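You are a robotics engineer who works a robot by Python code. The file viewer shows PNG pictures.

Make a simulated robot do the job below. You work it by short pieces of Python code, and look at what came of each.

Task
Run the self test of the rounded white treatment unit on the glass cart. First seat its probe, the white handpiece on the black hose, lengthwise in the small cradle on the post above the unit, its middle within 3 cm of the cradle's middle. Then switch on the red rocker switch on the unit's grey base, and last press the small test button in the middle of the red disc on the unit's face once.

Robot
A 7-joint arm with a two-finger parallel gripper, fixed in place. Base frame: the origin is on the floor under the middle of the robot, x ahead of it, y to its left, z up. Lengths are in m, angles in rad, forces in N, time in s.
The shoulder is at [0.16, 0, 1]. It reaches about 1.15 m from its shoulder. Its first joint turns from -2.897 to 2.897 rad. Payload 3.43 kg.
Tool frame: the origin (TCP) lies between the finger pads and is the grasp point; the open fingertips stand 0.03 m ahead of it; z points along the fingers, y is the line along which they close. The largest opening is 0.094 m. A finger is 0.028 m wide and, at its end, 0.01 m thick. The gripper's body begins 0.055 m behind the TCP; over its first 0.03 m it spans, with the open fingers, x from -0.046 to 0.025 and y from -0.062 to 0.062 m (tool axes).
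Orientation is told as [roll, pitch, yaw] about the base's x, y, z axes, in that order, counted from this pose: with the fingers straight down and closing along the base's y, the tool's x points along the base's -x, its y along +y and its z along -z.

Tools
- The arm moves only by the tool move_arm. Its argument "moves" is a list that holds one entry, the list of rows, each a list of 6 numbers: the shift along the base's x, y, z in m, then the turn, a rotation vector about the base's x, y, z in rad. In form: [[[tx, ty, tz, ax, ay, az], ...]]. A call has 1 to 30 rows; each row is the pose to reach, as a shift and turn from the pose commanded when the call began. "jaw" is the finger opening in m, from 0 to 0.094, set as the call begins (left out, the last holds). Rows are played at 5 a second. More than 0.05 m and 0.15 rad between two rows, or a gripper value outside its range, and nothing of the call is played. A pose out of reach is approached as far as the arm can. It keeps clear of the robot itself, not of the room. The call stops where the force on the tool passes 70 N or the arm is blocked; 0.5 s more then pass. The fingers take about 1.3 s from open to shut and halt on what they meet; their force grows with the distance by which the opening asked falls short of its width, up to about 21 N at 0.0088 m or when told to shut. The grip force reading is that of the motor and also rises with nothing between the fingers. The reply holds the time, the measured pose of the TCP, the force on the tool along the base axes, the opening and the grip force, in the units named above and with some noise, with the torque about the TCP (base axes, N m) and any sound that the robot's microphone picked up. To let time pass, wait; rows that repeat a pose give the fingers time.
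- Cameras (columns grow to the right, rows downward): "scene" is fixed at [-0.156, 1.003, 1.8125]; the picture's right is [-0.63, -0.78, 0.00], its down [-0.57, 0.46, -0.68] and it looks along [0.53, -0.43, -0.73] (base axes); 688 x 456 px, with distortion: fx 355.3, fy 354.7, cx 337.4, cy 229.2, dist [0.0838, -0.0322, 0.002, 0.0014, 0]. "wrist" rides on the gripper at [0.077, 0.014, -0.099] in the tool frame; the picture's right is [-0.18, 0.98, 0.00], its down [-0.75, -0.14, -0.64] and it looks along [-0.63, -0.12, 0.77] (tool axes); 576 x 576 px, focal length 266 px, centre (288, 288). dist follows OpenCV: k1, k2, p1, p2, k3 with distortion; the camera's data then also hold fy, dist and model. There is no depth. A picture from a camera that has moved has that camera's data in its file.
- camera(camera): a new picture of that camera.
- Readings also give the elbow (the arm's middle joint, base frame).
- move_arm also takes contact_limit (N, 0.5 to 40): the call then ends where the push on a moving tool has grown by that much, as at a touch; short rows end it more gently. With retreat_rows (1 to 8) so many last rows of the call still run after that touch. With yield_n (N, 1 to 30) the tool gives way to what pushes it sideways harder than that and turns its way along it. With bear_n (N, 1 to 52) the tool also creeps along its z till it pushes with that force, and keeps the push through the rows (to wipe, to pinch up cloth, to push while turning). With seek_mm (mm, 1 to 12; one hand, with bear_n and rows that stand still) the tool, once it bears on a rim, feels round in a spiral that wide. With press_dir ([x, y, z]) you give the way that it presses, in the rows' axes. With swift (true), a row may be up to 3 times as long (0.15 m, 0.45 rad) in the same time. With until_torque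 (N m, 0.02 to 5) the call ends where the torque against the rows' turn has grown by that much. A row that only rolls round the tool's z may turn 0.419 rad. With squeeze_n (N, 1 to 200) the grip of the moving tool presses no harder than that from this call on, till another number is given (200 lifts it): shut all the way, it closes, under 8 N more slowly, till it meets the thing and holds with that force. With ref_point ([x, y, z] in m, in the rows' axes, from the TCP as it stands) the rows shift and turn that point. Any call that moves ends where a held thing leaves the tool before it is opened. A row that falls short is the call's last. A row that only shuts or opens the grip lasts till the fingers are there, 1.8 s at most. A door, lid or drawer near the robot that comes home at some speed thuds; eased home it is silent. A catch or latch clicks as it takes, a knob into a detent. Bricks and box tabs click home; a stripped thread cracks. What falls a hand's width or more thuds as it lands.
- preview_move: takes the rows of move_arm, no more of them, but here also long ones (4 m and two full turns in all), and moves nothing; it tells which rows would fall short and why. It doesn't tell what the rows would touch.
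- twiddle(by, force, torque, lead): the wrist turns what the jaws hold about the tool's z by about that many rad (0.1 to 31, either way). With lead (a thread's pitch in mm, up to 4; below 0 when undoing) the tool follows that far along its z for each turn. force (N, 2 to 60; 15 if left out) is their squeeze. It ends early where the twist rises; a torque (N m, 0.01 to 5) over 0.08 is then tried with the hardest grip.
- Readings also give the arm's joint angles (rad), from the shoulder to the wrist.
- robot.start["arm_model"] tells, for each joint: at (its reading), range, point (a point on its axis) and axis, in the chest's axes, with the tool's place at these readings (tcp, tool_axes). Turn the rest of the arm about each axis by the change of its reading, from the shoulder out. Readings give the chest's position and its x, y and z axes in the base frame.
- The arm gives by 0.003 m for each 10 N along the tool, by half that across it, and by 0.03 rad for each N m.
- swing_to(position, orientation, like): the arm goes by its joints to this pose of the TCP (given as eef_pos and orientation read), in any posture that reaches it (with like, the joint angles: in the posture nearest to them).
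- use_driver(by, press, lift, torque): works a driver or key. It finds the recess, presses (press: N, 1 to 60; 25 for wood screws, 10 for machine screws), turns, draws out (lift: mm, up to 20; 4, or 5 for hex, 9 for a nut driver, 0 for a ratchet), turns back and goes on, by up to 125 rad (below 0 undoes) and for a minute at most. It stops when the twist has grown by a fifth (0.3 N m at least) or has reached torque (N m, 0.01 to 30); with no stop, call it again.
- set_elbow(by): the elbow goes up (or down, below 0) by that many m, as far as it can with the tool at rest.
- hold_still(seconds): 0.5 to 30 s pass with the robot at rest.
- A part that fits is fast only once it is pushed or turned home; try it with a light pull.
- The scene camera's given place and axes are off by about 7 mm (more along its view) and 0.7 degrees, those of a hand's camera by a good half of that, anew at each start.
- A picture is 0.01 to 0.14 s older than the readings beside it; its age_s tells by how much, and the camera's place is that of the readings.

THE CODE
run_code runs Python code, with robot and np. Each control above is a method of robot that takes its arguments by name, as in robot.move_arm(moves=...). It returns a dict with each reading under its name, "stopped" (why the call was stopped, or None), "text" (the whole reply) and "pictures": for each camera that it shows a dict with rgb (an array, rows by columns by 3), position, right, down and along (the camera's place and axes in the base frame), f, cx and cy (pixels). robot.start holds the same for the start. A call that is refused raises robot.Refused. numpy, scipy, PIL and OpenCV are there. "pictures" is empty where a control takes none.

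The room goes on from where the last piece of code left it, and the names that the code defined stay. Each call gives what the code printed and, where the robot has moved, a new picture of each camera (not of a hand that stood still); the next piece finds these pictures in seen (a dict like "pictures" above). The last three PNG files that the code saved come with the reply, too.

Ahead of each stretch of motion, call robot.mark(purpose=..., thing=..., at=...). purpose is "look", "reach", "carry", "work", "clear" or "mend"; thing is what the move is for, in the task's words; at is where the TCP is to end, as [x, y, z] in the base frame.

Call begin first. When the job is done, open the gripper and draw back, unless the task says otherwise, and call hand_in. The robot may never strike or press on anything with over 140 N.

Request:
begin()

```text
The code runs in /workdir/runs/start0.
time_s: 0.0
eef_pos: [0.4127, 0.3705, 1.3703]
orientation: [0.001, 0.001, 0.001]
wrist_force: [-0.7, 0.3, -0.6]
wrist_torque: [0.01, 0.0, -0.02]
opening: 0.094
finger_force: 0.1
joint angles: [-0.963, -0.061, 0.007, 1.557, 0.0, 1.648, 0.97]
elbow: [0.1625, 0.012, 1.4997]
chest position: [0.1605, -0.0011, 0.9988]
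chest axes: [[1.0, 0.0, -0.0004], [0.0, 1.0, 0.0], [0.0004, 0.0, 1.0]]
at 0 s; pictures: scene, wrist
```

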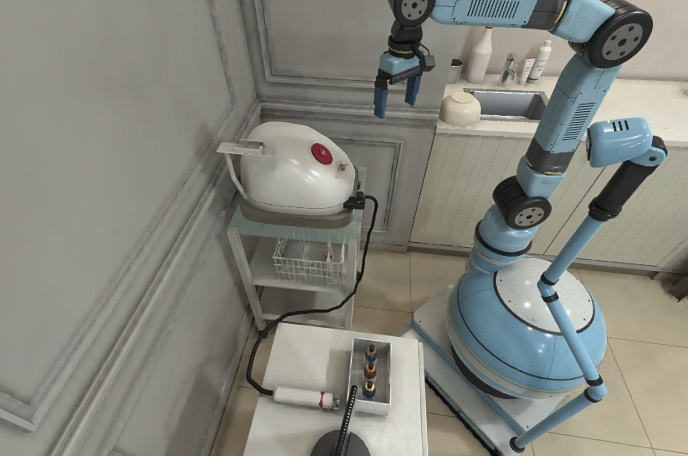

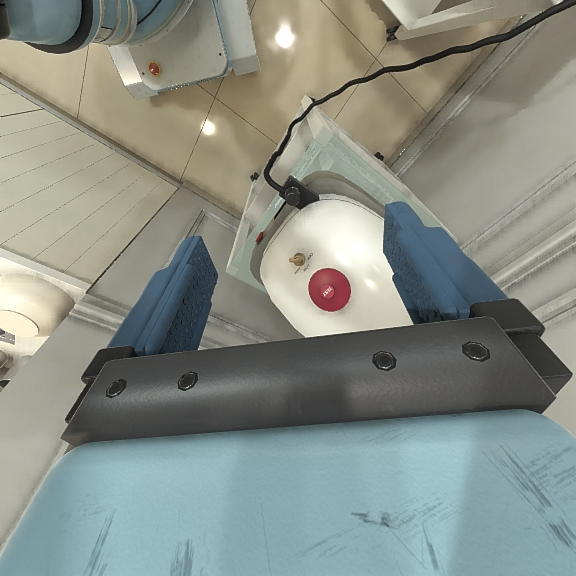

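```python
from PIL import Image
import cv2
s=robot.start
for k,v in s.items():
    if k!='pictures': print(k,v)
for k,p in s['pictures'].items():
    print(k,{a:b for a,b in p.items() if a!='rgb'})
def crop(p,box,sc,name):
    im=Image.fromarray(p['rgb']).crop(box); im=im.resize((int(im.width*sc),int(im.height*sc)),Image.LANCZOS); im.save(name)
P0=s['pictures']
crop(P0['scene'],(200,100,400,260),5,'a.png')
crop(P0['scene'],(230,300,440,456),5,'b.png')
crop(P0['wrist'],(210,130,450,350),4,'c.png')
```

```text
stopped None
text time_s: 0.0
eef_pos: [0.4127, 0.3705, 1.3703]
orientation: [0.001, 0.001, 0.001]
wrist_force: [-0.7, 0.3, -0.6]
wrist_torque: [0.01, 0.0, -0.02]
opening: 0.094
finger_force: 0.1
joint angles: [-0.963, -0.061, 0.007, 1.557, 0.0, 1.648, 0.97]
elbow: [0.1625, 0.012, 1.4997]
chest position: [0.1605, -0.0011, 0.9988]
chest axes: [[1.0, 0.0, -0.0004], [0.0, 1.0, 0.0], [0.0004, 0.0, 1.0]]
time_s 0.0
eef_pos [0.4127, 0.3705, 1.3703]
orientation [0.001, 0.001, 0.001]
wrist_force [-0.7, 0.3, -0.6]
wrist_torque [0.01, 0.0, -0.02]
opening 0.094
finger_force 0.1
joint angles [-0.963, -0.061, 0.007, 1.557, 0.0, 1.648, 0.97]
elbow [0.1625, 0.012, 1.4997]
chest position [0.1605, -0.0011, 0.9988]
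chest axes [[1.0, 0.0, -0.0004], [0.0, 1.0, 0.0], [0.0004, 0.0, 1.0]]
arm_model {'at': [-0.9629, -0.06144, 0.00768, 1.55614, 0.00035, 1.64707, 0.97058], 'range': [[-2.86234, 2.86234], [-1.46608, 2.05949], [-2.56563, 2.56563], [0.03491, 2.56563], [-2.86234, 2.86234], [-2.00713, 2.00713], [-3.00197, 3.00197]], 'point': [[-0.0003, 0.0, -0.1585], [-0.0004, 0.0, 0.0015], [-0.0057, -0.0076, 0.1507], [0.0061, 0.0101, 0.5014], [0.0839, 0.1238, 0.5549], [0.253, 0.371, 0.5779], [0.2531, 0.371, 0.5079]], 'axis': [[0.0004, 0.0, -1.0], [-0.8209, 0.5711, -0.0003], [-0.0355, -0.0505, 0.9981], [-0.8252, 0.5649, -0.0008], [0.5632, 0.8228, 0.0763], [-0.8252, 0.5648, -0.0003], [0.0004, 0.0, -1.0]], 'slides': [False, False, False, False, False, False, False], 'tcp': [0.2531, 0.371, 0.3729], 'tool_axes': [[-1.0, 0.0001, -0.0004], [0.0001, 1.0, 0.0], [0.0004, 0.0, -1.0]]}
scene {'position': array([-0.156 ,  1.003 ,  1.8125]), 'right': array([-0.6265, -0.7794,  0.    ]), 'down': array([-0.5714,  0.4594, -0.6801]), 'along': array([ 0.53  , -0.4261, -0.7332]), 'f': 355.3, 'cx': 337.4, 'cy': 229.2, 'fy': 354.7, 'dist': array([ 0.0838, -0.0322,  0.002 ,  0.0014,  0.    ]), 'model': 'radial', 'age_s': 0.12}
wrist {'position': array([0.337 , 0.3857, 1.4691]), 'right': array([1.826e-01, 9.832e-01, 2.000e-04]), 'down': array([ 0.7534, -0.1401,  0.6424]), 'along': array([ 0.6316, -0.1172, -0.7663]), 'f': 266.5, 'cx': 288.0, 'cy': 288.0, 'age_s': 0.048}
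at 0 s; pictures: a.png, b.png, c.png
```

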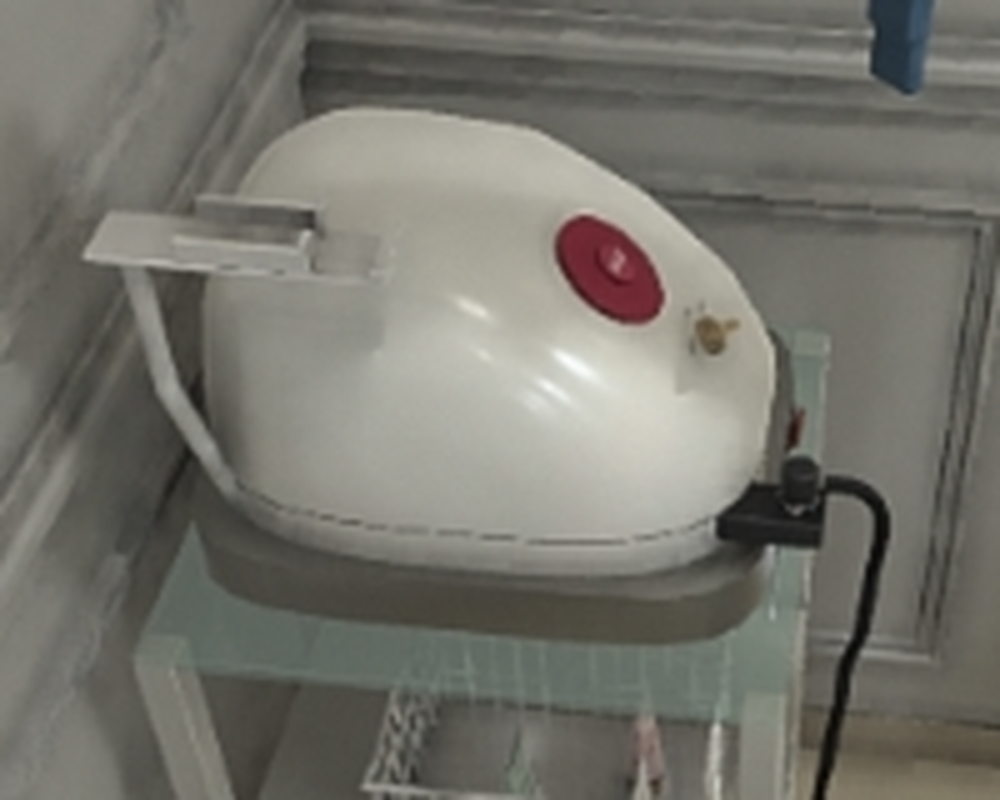

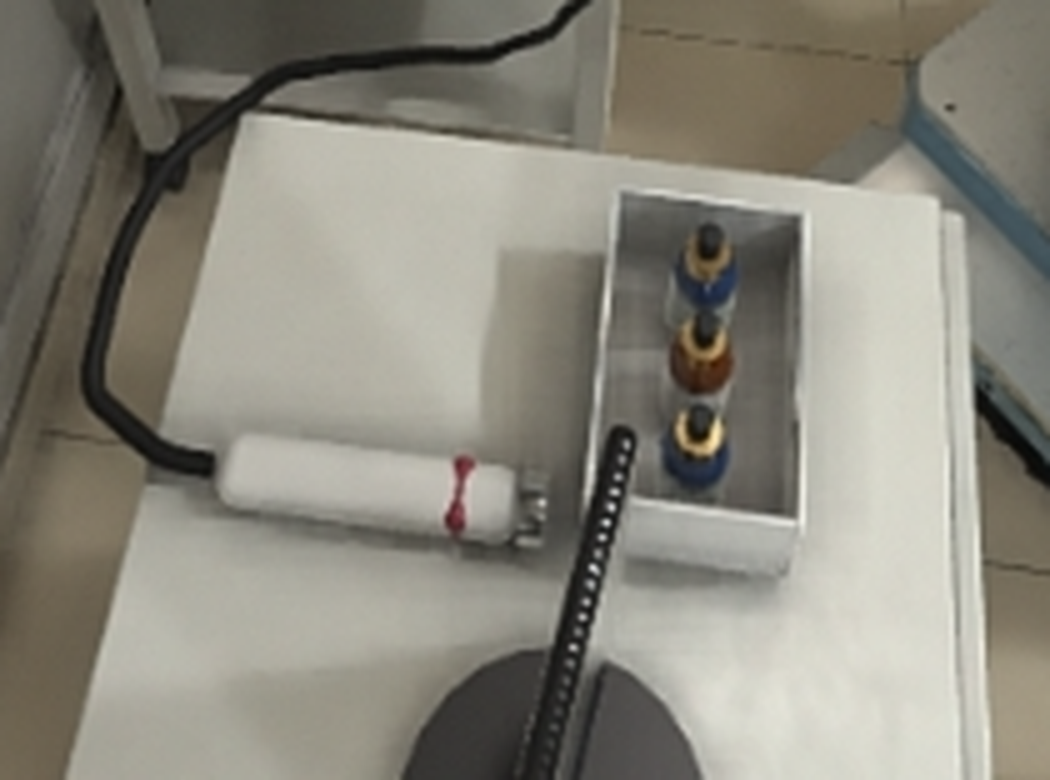

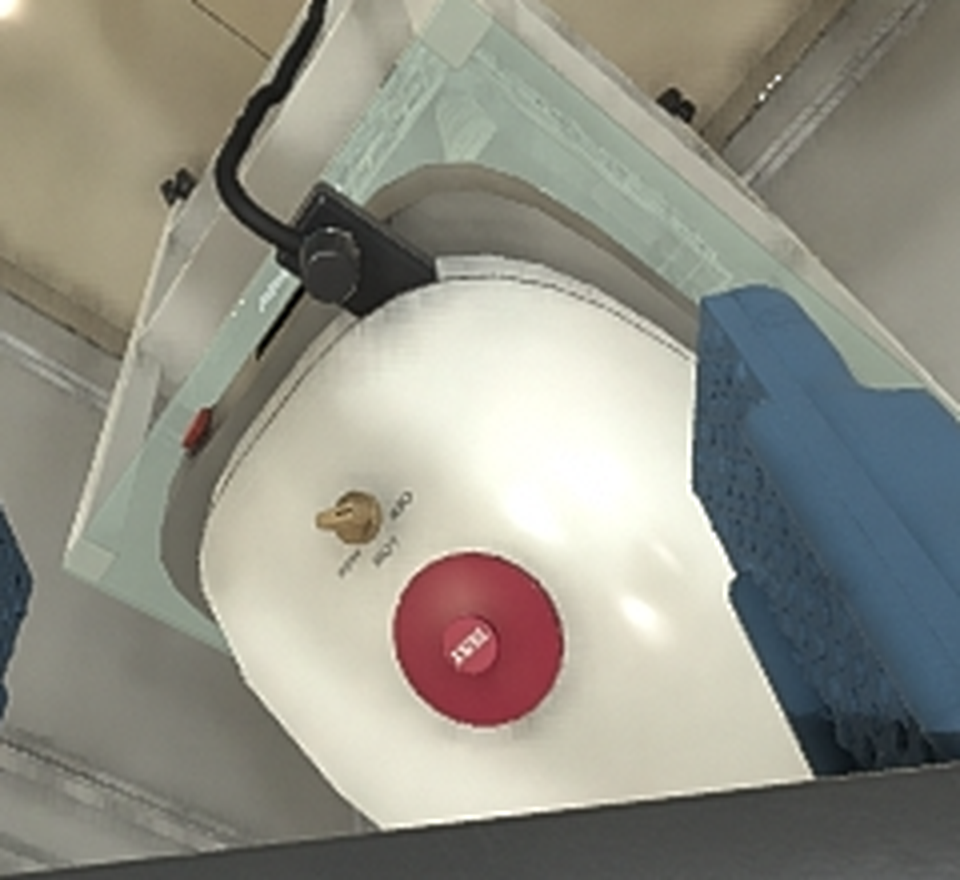

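```python
from scipy.spatial.transform import Rotation as Rot
np.set_printoptions(precision=4,suppress=True)
def ray(p,uv):
    u,v=uv
    if 'dist' in p:
        K=np.array([[p['f'],0,p['cx']],[0,p['fy'],p['cy']],[0,0,1]])
        x,y=cv2.undistortPoints(np.array([[[u,v]]],float),K,np.array(p['dist']))[0,0]
    else: x,y=(u-p['cx'])/p['f'],(v-p['cy'])/p['f']
    d=x*np.array(p['right'])+y*np.array(p['down'])+np.array(p['along'])
    return np.array(p['position']),d/np.linalg.norm(d)
def proj(p,X):
    X=np.atleast_2d(np.array(X,float))-p['position']
    c=np.stack([X@p['right'],X@p['down'],X@p['along']],1)
    K=np.array([[p['f'],0,p['cx']],[0,p.get('fy',p['f']),p['cy']],[0,0,1]])
    return cv2.projectPoints(c,np.zeros(3),np.zeros(3),K,np.array(p.get('dist',np.zeros(5)),float))[0][:,0]
def tri(*obs):
    A=np.zeros((3,3));b=np.zeros(3);R=[ray(p,uv) for p,uv in obs]
    for o,d in R:
        M=np.eye(3)-np.outer(d,d);A+=M;b+=M@o
    X=np.linalg.solve(A,b)
    return X,np.array([np.linalg.norm(np.cross(X-o,d)) for o,d in R])
def onz(p,uv,z):
    o,d=ray(p,uv);return o+d*(z-o[2])/d[2]
S,W=P0['scene'],P0['wrist']
a=lambda x,y:(200+x/5,100+y/5); b=lambda x,y:(230+x/5,300+y/5); c=lambda x,y:(210+x/4,130+y/4)
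for n,u,v in [('button',a(617,262),c(470,645)),('knob tip',a(733,325),c(322,520)),('socket top',a(801,468),c(328,270)),('rocker',a(797,428),c(197,432)),('glass corner far',a(829,335),c(63,565)),('glass corner near',a(790,695),c(462,-12))]:
    print(n,*tri((S,u),(W,v)))
for z in (0.6,0.7,0.75,0.8,0.85):
    print(z,[onz(S,b(*q),z) for q in [(243,113),(940,197),(220,470),(520,505)]])
for z in (1.0,1.1,1.15,1.2,1.25):
    print(z,[onz(S,a(*q),z) for q in [(83,260),(108,212),(385,238),(378,281)]])
crop(W,(330,0,576,120),4,'a.png')
crop(S,(0,0,688,456),2,'b.png')
```

```text
button [0.6686 0.3995 1.0962] [0.0025 0.0025]
knob tip [0.6185 0.3385 1.0461] [0.0003 0.0003]
socket top [0.5199 0.3588 0.9918] [0.0006 0.0006]
rocker [0.636  0.2581 0.8999] [0.003 0.003]
glass corner far [0.7321 0.1363 0.8759] [0.003 0.003]
glass corner near [0.4371 0.4378 0.8836] [0.0029 0.0029]
0.6 [array([0.4881, 0.7658, 0.6   ]), array([0.1206, 0.411 , 0.6   ]), array([0.2855, 0.9097, 0.6   ]), array([0.148 , 0.7729, 0.6   ])]
0.7 [array([0.435 , 0.7853, 0.7   ]), array([0.0978, 0.4598, 0.7   ]), array([0.2491, 0.9174, 0.7   ]), array([0.1229, 0.7919, 0.7   ])]
0.75 [array([0.4084, 0.7951, 0.75  ]), array([0.0864, 0.4842, 0.75  ]), array([0.2309, 0.9212, 0.75  ]), array([0.1104, 0.8014, 0.75  ])]
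0.8 [array([0.3819, 0.8049, 0.8   ]), array([0.075 , 0.5086, 0.8   ]), array([0.2127, 0.9251, 0.8   ]), array([0.0978, 0.8109, 0.8   ])]
0.85 [array([0.3553, 0.8147, 0.85  ]), array([0.0636, 0.5331, 0.85  ]), array([0.1945, 0.9289, 0.85  ]), array([0.0853, 0.8204, 0.85  ])]
1.0 [array([1.041 , 0.6389, 1.    ]), array([1.0886, 0.5941, 1.    ]), array([0.9231, 0.441 , 1.    ]), array([0.8781, 0.4758, 1.    ])]
1.1 [array([0.8937, 0.6837, 1.1   ]), array([0.9354, 0.6445, 1.1   ]), array([0.7903, 0.5102, 1.1   ]), array([0.7508, 0.5407, 1.1   ])]
1.15 [array([0.82  , 0.7061, 1.15  ]), array([0.8589, 0.6696, 1.15  ]), array([0.7239, 0.5447, 1.15  ]), array([0.6872, 0.5731, 1.15  ])]
1.2 [array([0.7463, 0.7285, 1.2   ]), array([0.7823, 0.6948, 1.2   ]), array([0.6575, 0.5793, 1.2   ]), array([0.6235, 0.6056, 1.2   ])]
1.25 [array([0.6727, 0.7509, 1.25  ]), array([0.7057, 0.7199, 1.25  ]), array([0.591 , 0.6139, 1.25  ]), array([0.5599, 0.638 , 1.25  ])]
at 0 s; pictures: a.png, b.png
```

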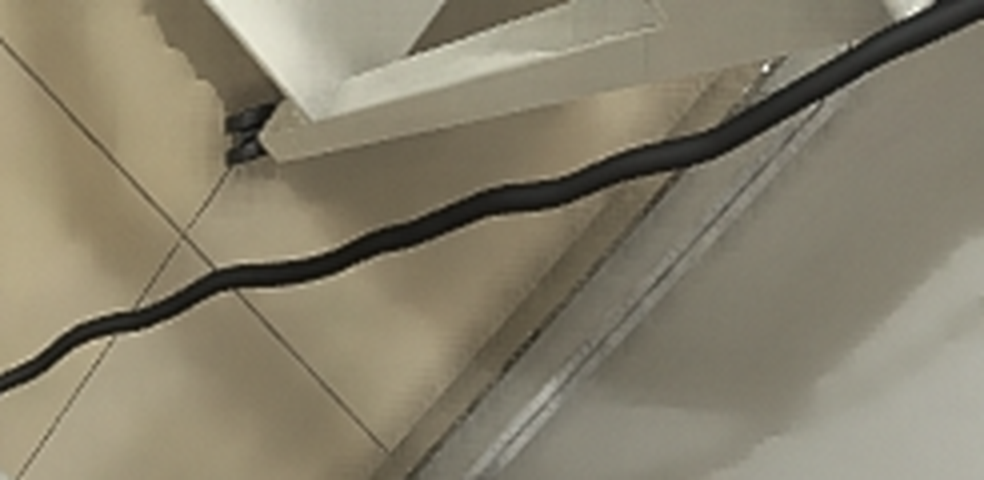

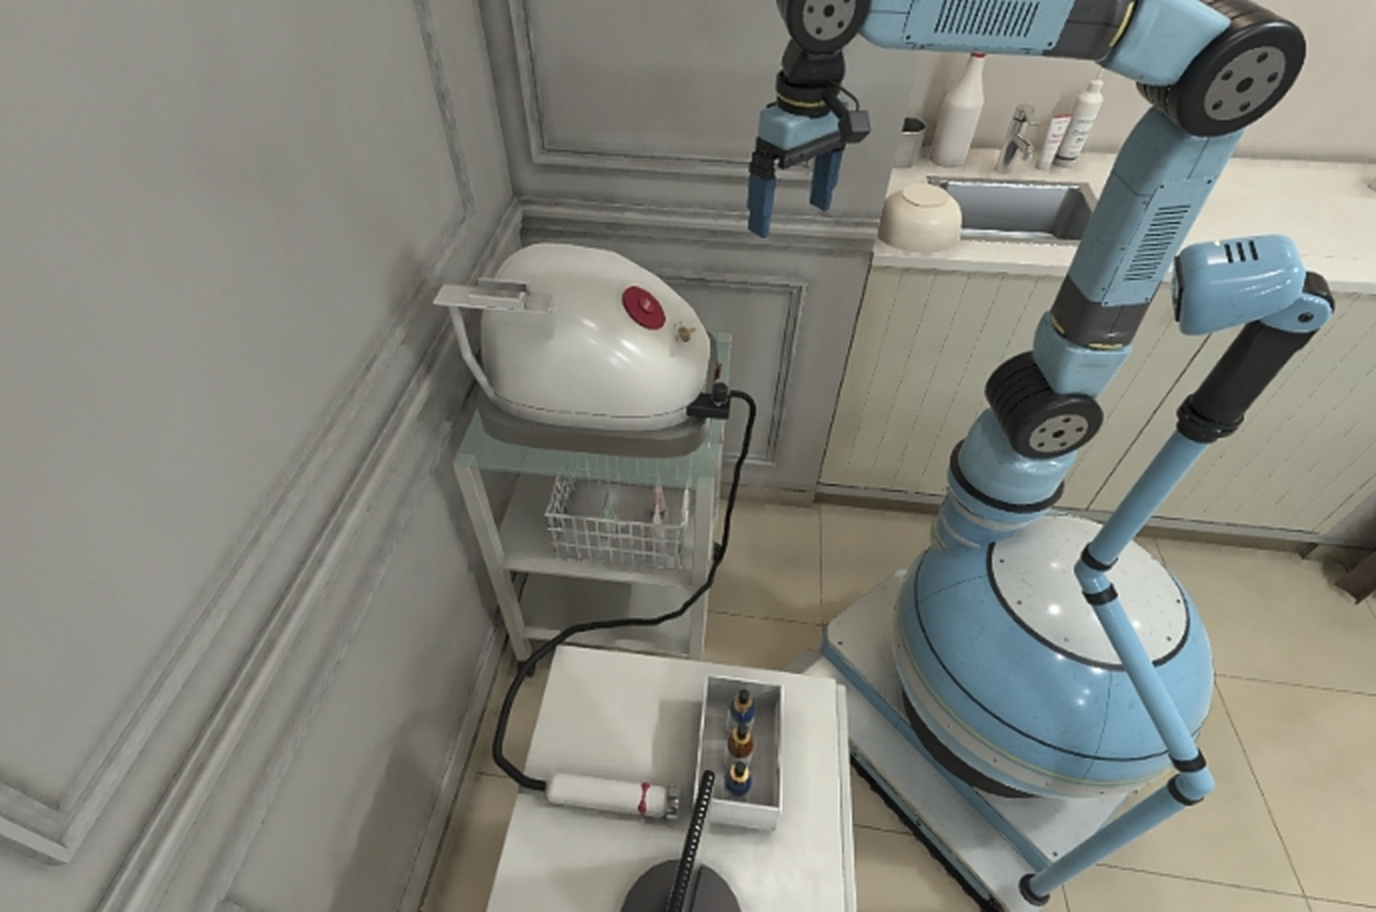

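```python
th=np.radians(44.5)
V=np.array([np.cos(th),np.sin(th),0]);U=np.array([np.sin(th),-np.cos(th),0]);Z=np.array([0,0,1.])
B=np.stack([U,V,Z])
uv=lambda X:B@np.array(X)
xy=lambda *q:B.T@np.array(q if len(q)==3 else q[0],float)
print('cam',uv(S['position']),'tcp',uv(s['eef_pos']),'sh',uv([.16,0,1]))
print('table corner',*tri((S,b(243,113)),(W,(330+665/4,20/4))))
for z in (0.75,0.8):
    print(z,'lamp base',[uv(onz(S,q,z+.02)) for q in [(311,455),(370,455),(342,430)]])
    print(' probe',[uv(onz(S,b(*q),z+.02)) for q in [(217,468),(515,505),(548,510)]])
    print(' box',[uv(onz(S,b(*q),z+.08)) for q in [(617,190),(808,212),(800,525),(582,497)]])
for z in (0.9,1,1.1,1.2,1.3,1.4):
    print(z,uv(onz(S,(354.5,386),z)),uv(onz(S,(338,455),z)))
for n,X in [('btn',[0.6686,0.3995,1.0962]),('sock',[0.5199,0.3588,0.9918]),('rocker',[0.636,0.2581,0.8999]),('gl',[0.7321,0.1363,0.8759]),('gl',[0.4371,0.4378,0.8836])]: print(n,uv(X))
print('wall floor',uv(onz(S,(215,450),0)),uv(onz(S,(248,332),0)))
print('glass left',uv(onz(S,a(135,655),.88)))
```

```text
cam [-0.8247  0.5917  1.8125] tcp [0.025  0.554  1.3703] sh [0.1121 0.1141 1.    ]
table corner [0.3524 0.7853 0.7929] [0.0359 0.0359]
0.75 lamp base [array([-0.6282,  0.681 ,  0.77  ]), array([-0.6109,  0.5363,  0.77  ]), array([-0.5661,  0.6106,  0.77  ])]
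 probe [array([-0.5006,  0.8081,  0.77  ]), array([-0.5008,  0.6422,  0.77  ]), array([-0.5011,  0.6241,  0.77  ])]
 box [array([-0.3445,  0.6013,  0.83  ]), array([-0.3443,  0.4909,  0.83  ]), array([-0.511 ,  0.4941,  0.83  ]), array([-0.5116,  0.6055,  0.83  ])]
0.8 lamp base [array([-0.6377,  0.6767,  0.82  ]), array([-0.6212,  0.5389,  0.82  ]), array([-0.5785,  0.6097,  0.82  ])]
 probe [array([-0.5162,  0.7978,  0.82  ]), array([-0.5163,  0.6398,  0.82  ]), array([-0.5167,  0.6225,  0.82  ])]
 box [array([-0.369 ,  0.6008,  0.88  ]), array([-0.3687,  0.4961,  0.88  ]), array([-0.5269,  0.499 ,  0.88  ]), array([-0.5275,  0.6048,  0.88  ])]
0.9 [-0.5013  0.5877  0.9   ] [-0.646   0.6119  0.9   ]
1 [-0.5368  0.5881  1.    ] [-0.6656  0.6097  1.    ]
1.1 [-0.5722  0.5886  1.1   ] [-0.6851  0.6075  1.1   ]
1.2 [-0.6077  0.589   1.2   ] [-0.7047  0.6052  1.2   ]
1.3 [-0.6431  0.5895  1.3   ] [-0.7243  0.603   1.3   ]
1.4 [-0.6785  0.5899  1.4   ] [-0.7439  0.6008  1.4   ]
btn [0.1837 0.7569 1.0962]
sock [0.1085 0.6223 0.9918]
rocker [0.2617 0.6345 0.8999]
gl [0.4159 0.6177 0.8759]
gl [-0.0059  0.6186  0.8836]
wall floor [-0.5095  1.1623  0.    ] [0.0309 1.1818 0.    ]
glass left [-0.0197  1.0799  0.88  ]
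at 0 s; pictures: none, as the robot has not moved
```

```python
def avg(cam,n=8):
    ps=[robot.camera(camera=cam)['pictures'][cam] for _ in range(n)]
    p=dict(ps[-1]);p['rgb']=np.mean([q['rgb'].astype(float) for q in ps],0).round().astype(np.uint8)
    for k in ('position','right','down','along'): p[k]=np.mean([q[k] for q in ps],0)
    return p
S=avg('scene',12);W=avg('wrist',6)
def crop(p,box,sc,name,enh=False):
    im=np.array(Image.fromarray(p['rgb']).crop(box))
    if enh:
        lo,hi=np.percentile(im,[0.5,99.8]);im=np.clip((im-lo)/(hi-lo)*255,0,255).astype(np.uint8)
    im=Image.fromarray(im); im=im.resize((int(im.width*sc),int(im.height*sc)),Image.BICUBIC); im.save(name)
crop(S,(210,125,290,215),12,'a.png',True)
crop(S,(260,375,370,425),10,'b.png',True)
crop(W,(240,215,290,265),16,'c.png',True)
```

```text
at 0 s; pictures: a.png, b.png, c.png
```

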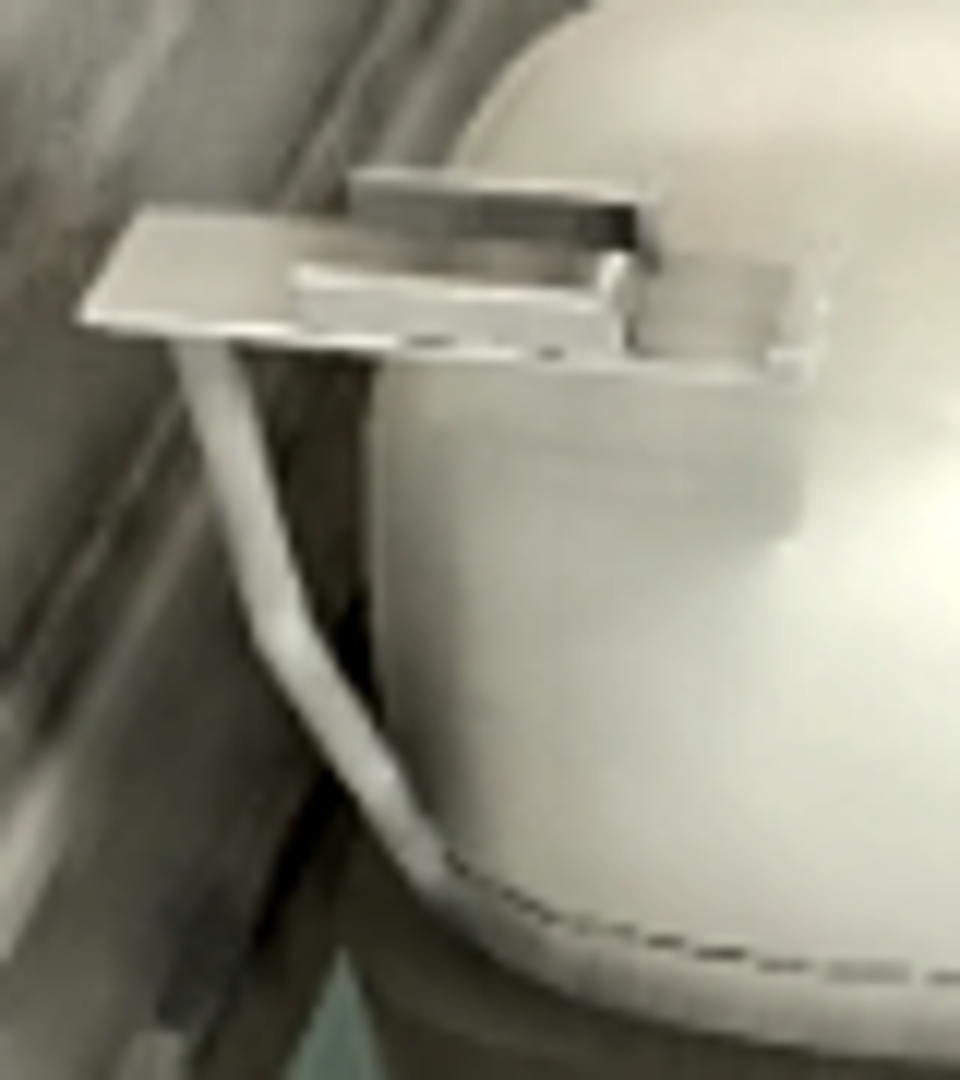

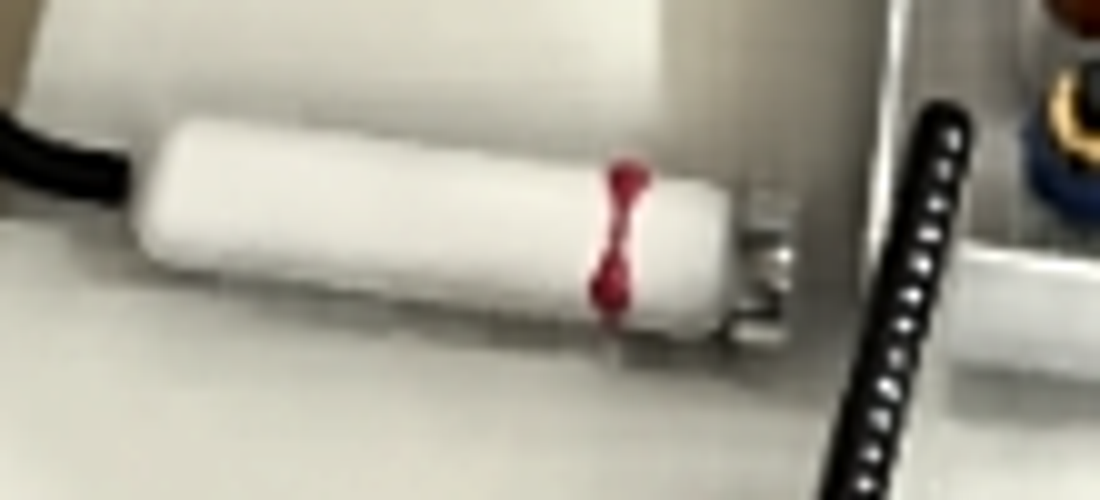

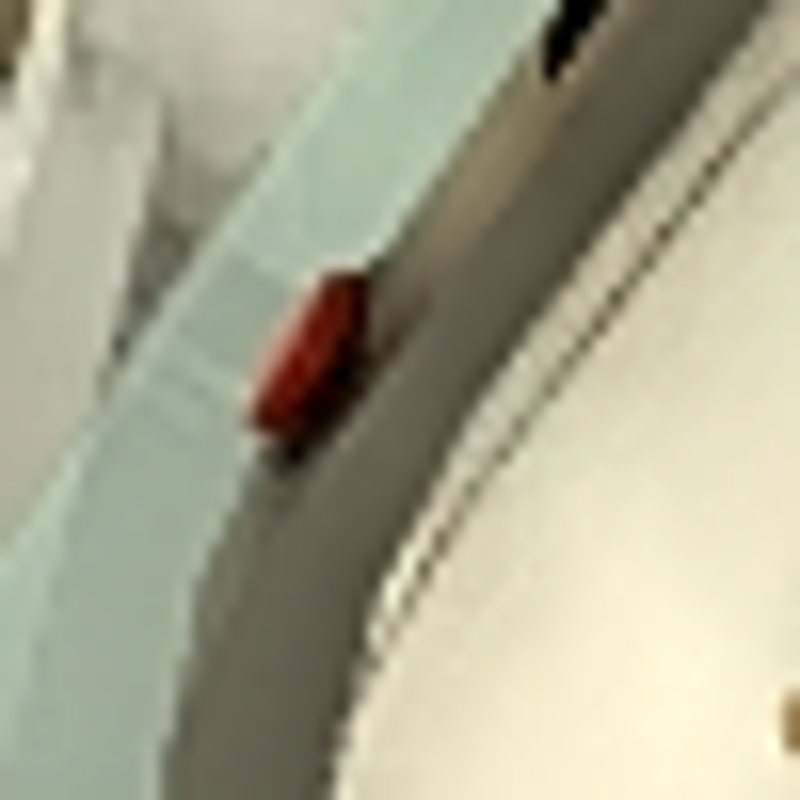

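```python
R0=np.diag([-1.,1,-1])
def Rof(o): return Rot.from_euler('xyz',o).as_matrix()@R0
def Oof(R): return Rot.from_matrix(R@R0.T).as_euler('xyz')
def RD(yaw,lean=0,roll=0): return Rof(np.radians([roll,-lean,yaw]))   # lean>0: fingers point forward
Rs=Rof(s['orientation']);ps=np.array(s['eef_pos'])
CT={k:Rs.T@W[k] for k in ('right','down','along')};CP=np.array([.077,.014,-.099])
def vcam(p,R):
    d={k:R@v for k,v in CT.items()};d.update(position=p+R@CP,f=266.5,cx=288,cy=288);return d
cmd={'p':np.array([0.4133,0.3705,1.3708]),'R':R0.copy()}
def rows_for(wps,step=.04,astep=.12,ease=True,nmin=2):
    P=[cmd['p']]+[np.array(w[0],float) for w in wps];Rr=[cmd['R']]+[w[1] for w in wps]
    from scipy.interpolate import PchipInterpolator
    rv=[Rot.from_matrix(r@Rr[0].T).as_rotvec() for r in Rr]
    X=np.hstack([(np.array(P)-P[0])@B.T,np.array(rv)])
    L=np.r_[0,np.cumsum([max(np.linalg.norm(X[i+1,:3]-X[i,:3])/step,np.linalg.norm(X[i+1,3:]-X[i,3:])/astep,1e-6) for i in range(len(P)-1)])]
    f=PchipInterpolator(L,X);t=np.linspace(0,L[-1],600);Y=f(t)
    dl=np.maximum(np.linalg.norm(np.diff(Y[:,:3],axis=0),axis=1)/step,np.linalg.norm(np.diff(Y[:,3:],axis=0),axis=1)/astep);sl=np.r_[0,np.cumsum(dl)]
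    n=max(nmin,int(np.ceil(sl[-1]+(2 if ease else 0))))
    w=np.ones(n)
    if ease: w=np.minimum(1,np.minimum(np.arange(1,n+1),np.arange(n,0,-1))/3)
    Y=f(np.interp(np.cumsum(w)/w.sum()*sl[-1],sl,t));Y[:,:3]=Y[:,:3]@B
    return Y
def rep(r):
    print('stop',r.get('stopped'),'| t',r['time_s'],'uvz',uv(r['eef_pos']),'ori',np.degrees(r['orientation']).round(1),'F',r['wrist_force'],'T',r['wrist_torque'],'open',r['opening'],r['finger_force'],'q',r['joint angles'],'elb',uv(r['elbow']))
    for l in r['text'].splitlines():
        if not l.startswith(('time_s','eef_pos','orientation','wrist_force','wrist_torque','opening','finger_force','joint','elbow','chest')): print('  >',l)
def go(wps,hold=0,step=.04,astep=.12,ease=True,**kw):
    Y=rows_for(wps,step,astep,ease).tolist();Y+= [Y[-1]]*hold
    r=robot.move_arm(moves=[Y],**kw)
    if r['stopped']: cmd['p']=np.array(r['eef_pos']);cmd['R']=Rof(r['orientation'])
    else: cmd['p']=np.array(wps[-1][0],float);cmd['R']=wps[-1][1]
    rep(r);return r
def prev(wps,**k):
    Y=[np.r_[np.array(p)-cmd['p'],Rot.from_matrix(R@cmd['R'].T).as_rotvec()].tolist() for p,R in wps]
    print(robot.preview_move(moves=[Y])['text'])
cr=[onz(S,a(*q),z) for z in (1.15,1.22) for q in [(83,260),(108,212),(385,238),(378,281)]]
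for q,y,l in [((-.13,.74,1.36),30,22),((-.1,.75,1.36),20,20),((-.15,.74,1.33),20,25)]:
    print(q,y,l,proj(vcam(xy(q),RD(y,l)),cr).round().tolist())
print([uv(x) for x in cr])
for l in (0,8,15,25):
  for v in (.97,1.02):
    print(l,v);prev([(xy(.04,v,1.24),RD(44.5,l)),(xy(.04,v,1.2),RD(44.5,l))])
```

```text
(-0.13, 0.74, 1.36) 30 22 [[261.0, 288.0], [241.0, 295.0], [181.0, 250.0], [201.0, 240.0], [295.0, 298.0], [271.0, 305.0], [216.0, 258.0], [241.0, 246.0]]
(-0.1, 0.75, 1.36) 20 20 [[304.0, 287.0], [283.0, 296.0], [222.0, 254.0], [240.0, 241.0], [341.0, 293.0], [316.0, 302.0], [256.0, 256.0], [279.0, 240.0]]
(-0.15, 0.74, 1.33) 20 25 [[285.0, 291.0], [266.0, 298.0], [202.0, 267.0], [218.0, 256.0], [317.0, 303.0], [294.0, 310.0], [229.0, 278.0], [250.0, 266.0]]
[array([0.0711, 1.0798, 1.15  ]), array([0.1244, 1.0819, 1.15  ]), array([0.1188, 0.8981, 1.15  ]), array([0.0728, 0.8918, 1.15  ]), array([-0.0236,  1.0282,  1.22  ]), array([0.0241, 1.0301, 1.22  ]), array([0.0191, 0.8657, 1.22  ]), array([-0.022 ,  0.8601,  1.22  ])]
0 0.97
would fall short: row 1, 2 (row 1: joint 6 at its end (1 is at the shoulder); short by 0.033 m and 0.052 rad; no clear posture reaches the last pose from here; it does with the tool turned by [0.524, 0.0, 0.0] rad about the base axes)
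0 1.02
would fall short: row 1, 2 (row 1: joint 6 at its end (1 is at the shoulder); short by 0.094 m and 0.14 rad; no clear posture reaches the last pose from here)
8 0.97
every row is in reach
8 1.02
would fall short: row 1, 2 (row 1: the arm is stretched; short by 0.061 m and 0.105 rad; no clear posture reaches the last pose from here; it does with the tool turned by [0.367, -0.367, 0.0] rad about the base axes)
15 0.97
every row is in reach
15 1.02
would fall short: row 1 (row 1: the arm is stretched; short by 0.028 m and 0.052 rad; another posture of the arm reaches the last pose)
25 0.97
every row is in reach
25 1.02
every row is in reach
at 0 s; pictures: scene, wrist
```

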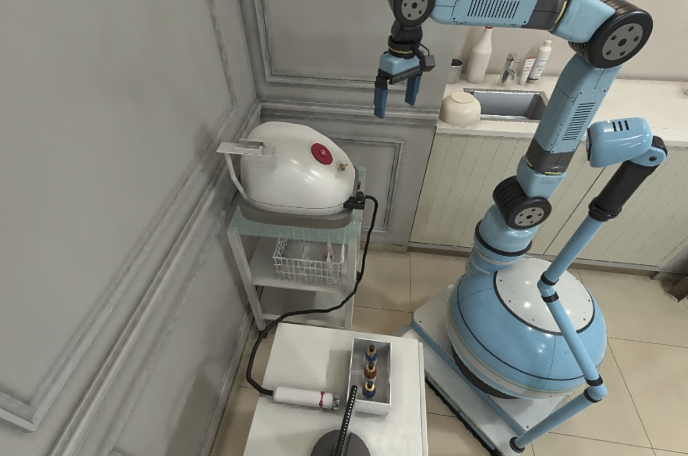

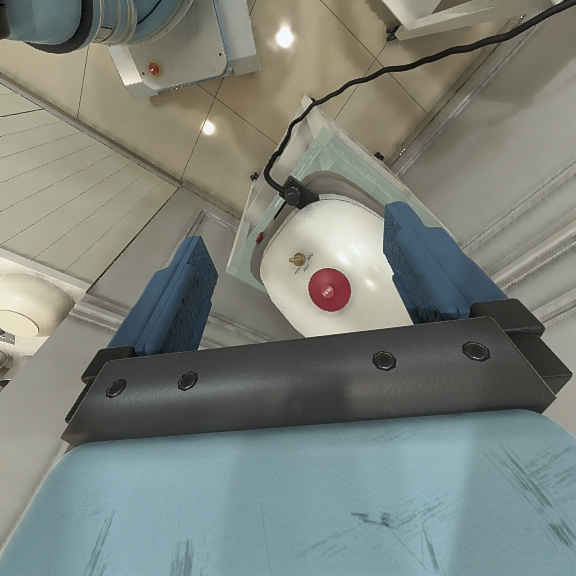

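```python
robot.mark(purpose='reach',thing='probe (white handpiece)',at=xy(-.51,.72,.83).tolist())
r=go([(xy(-.09,.70,1.36),RD(24,20))])
W1=avg('wrist',8);S1=avg('scene',4)
crop(W1,(190,200,390,350),6,'a.png')
```

```text
stop None | t 2.5 uvz [-0.0883  0.7004  1.3608] ori [ -0.1 -20.1  24.2] F [0.2, -0.4, -0.7] T [0.0, -0.01, 0.0] open 0.094 0.1 q [-1.068, 0.178, 0.147, 1.33, -0.278, 1.391, 0.805] elb [0.0686 0.2369 1.4837]
at 3 s; pictures: scene, wrist, a.png
```

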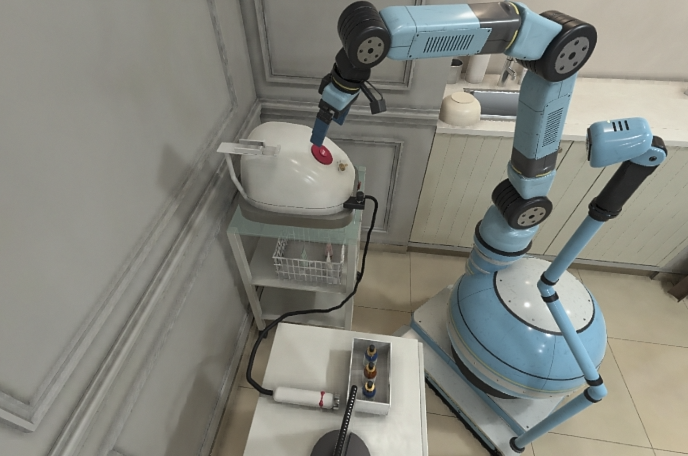

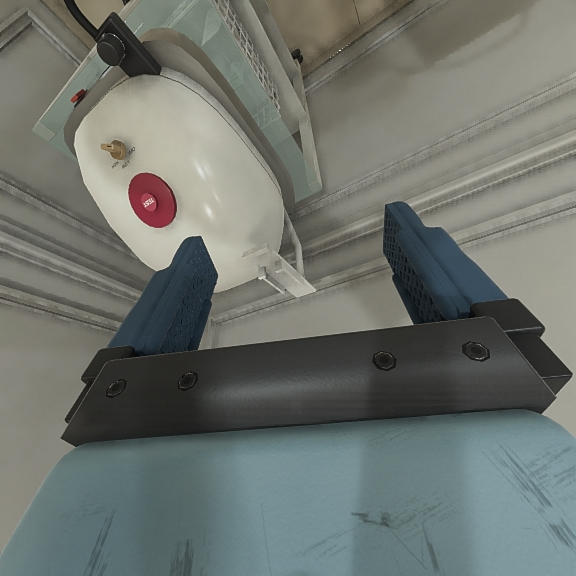

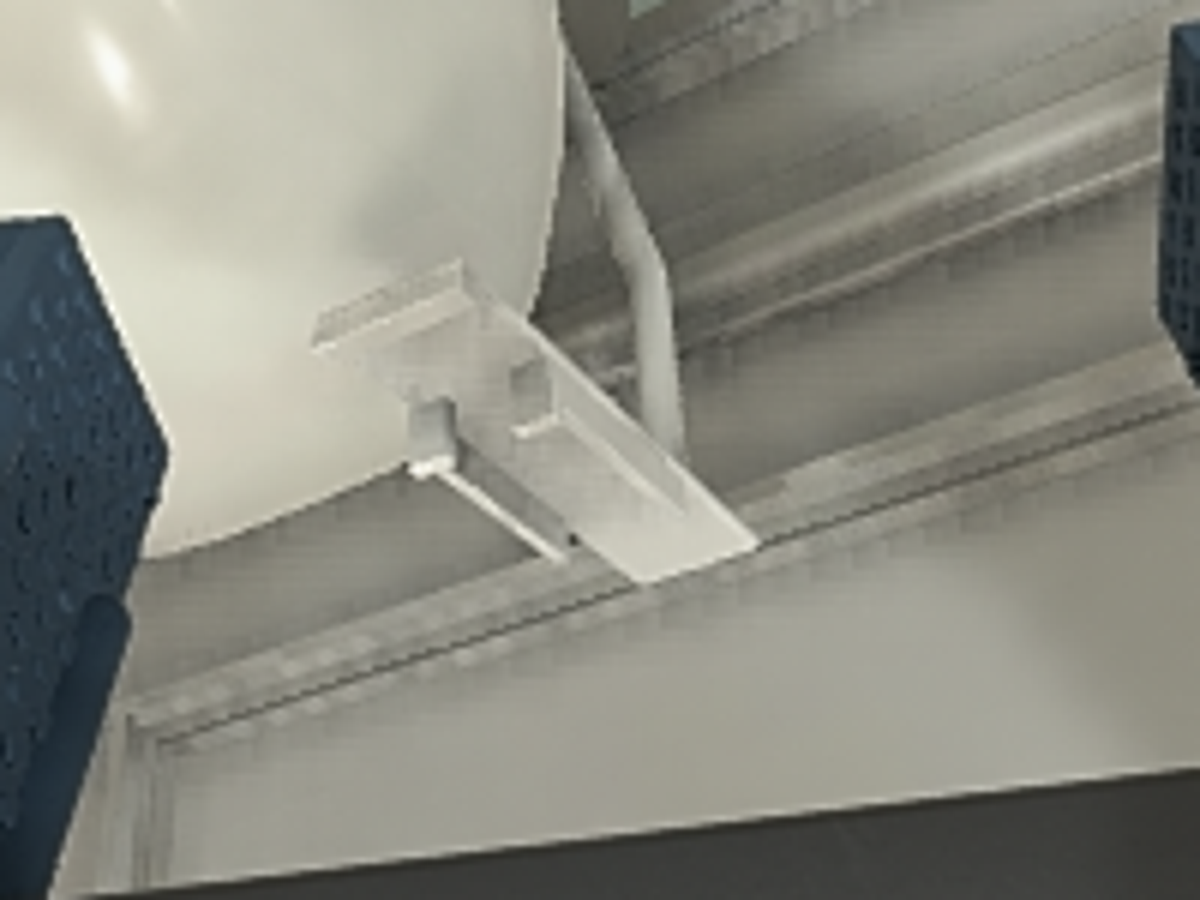

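```python
W1=avg('wrist',16)
crop(W1,(235,235,325,305),13,'a.png',True)
crop(S,(212,132,286,164),16,'b.png',True)
crop(W1,(55,75,105,125),16,'c.png',True)
def cc(x0,y0,sc): return lambda x,y:(x0+x/sc,y0+y/sc)
w=cc(190,200,6);sa=cc(210,125,12)
for n,u,v in [('rear near',sa(78,320),w(760,545)),('rear far',sa(142,208),w(645,585)),('front near',sa(805,380),w(462,260)),('far wall rear top',sa(350,174),w(563,562)),('near wall rear top',sa(296,272),w(685,512)),('near wall front top',sa(612,300),w(556,420)),('far wall front top',sa(650,195),w(410,470))]:
    X,e=tri((S,u),(W1,v));print(n,uv(X),e)
```

```text
rear near [0.0403 1.0623 1.1638] [0.0087 0.0087]
rear far [0.0854 1.0604 1.1666] [0.0095 0.0095]
front near [0.0337 0.8718 1.1701] [0.0071 0.0071]
far wall rear top [0.085  1.0019 1.1829] [0.0087 0.0087]
near wall rear top [0.0399 1.0009 1.1823] [0.0102 0.0102]
near wall front top [0.0371 0.9202 1.1884] [0.0056 0.0056]
far wall front top [0.0892 0.9249 1.1834] [0.0063 0.0063]
at 3 s; pictures: a.png, b.png, c.png
```

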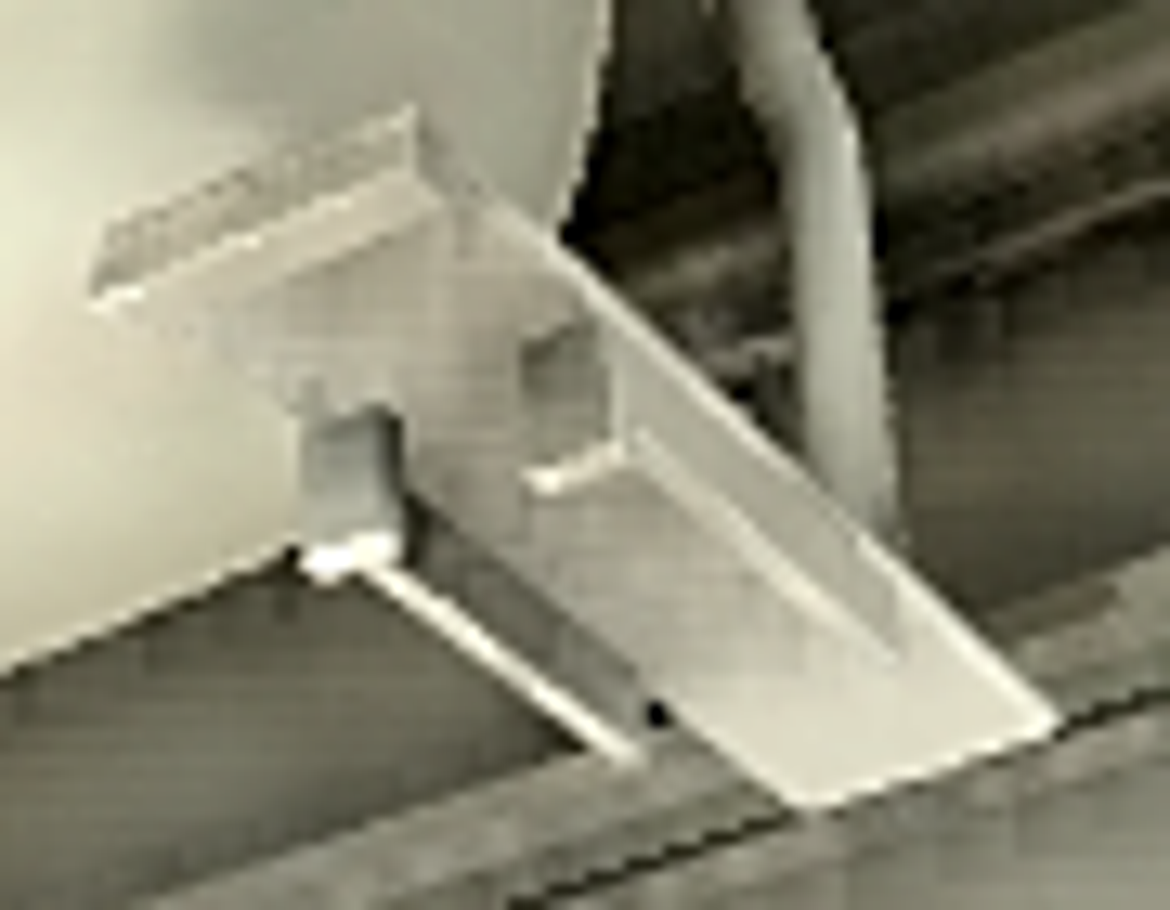

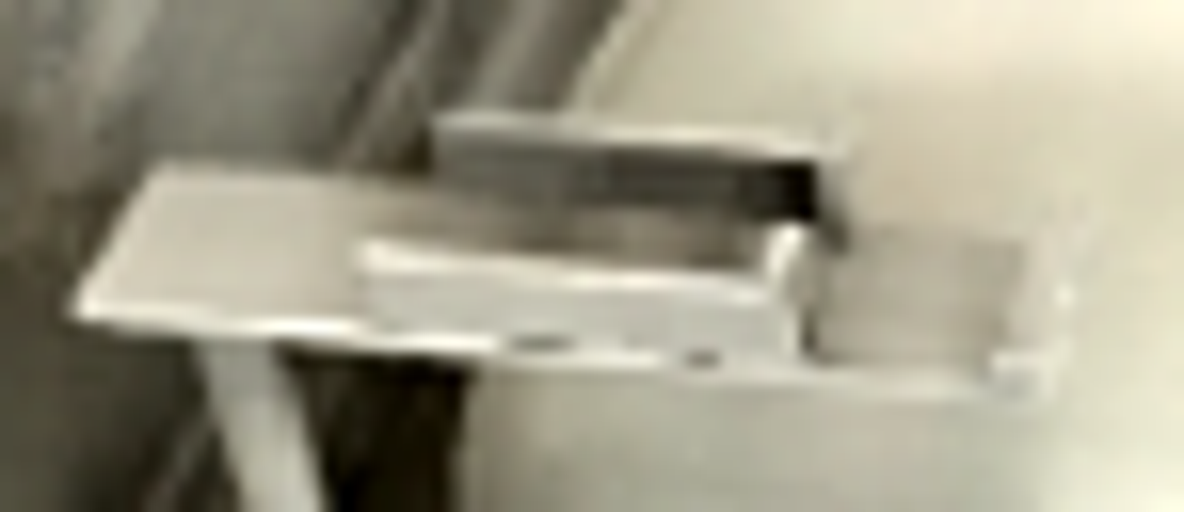

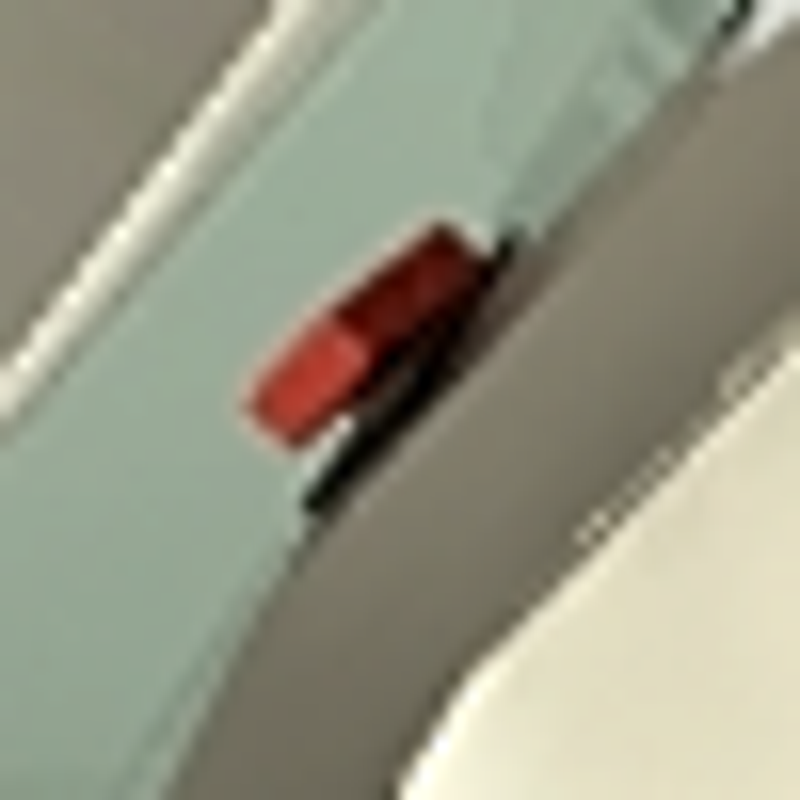

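```python
prev([(xy(-.37,.73,1.10),RD(135,20))])
r=go([(xy(-.25,.72,1.26),RD(80,20)),(xy(-.37,.73,1.10),RD(135,20))],astep=.14)
W2=avg('wrist',10);S2=avg('scene',4)
crop(W2,(170,80,410,260),5,'a.png')
```

```text
every row is in reach
stop None | t 6.1 uvz [-0.3701  0.7307  1.1006] ori [  0.3 -19.9 134.9] F [-0.1, -0.4, 0.0] T [-0.01, 0.0, 0.01] open 0.094 0.1 q [-1.011, 0.644, 0.6, 1.311, -0.091, 1.052, -0.848] elb [0.0124 0.4265 1.3762]
at 6 s; pictures: scene, wrist, a.png
```

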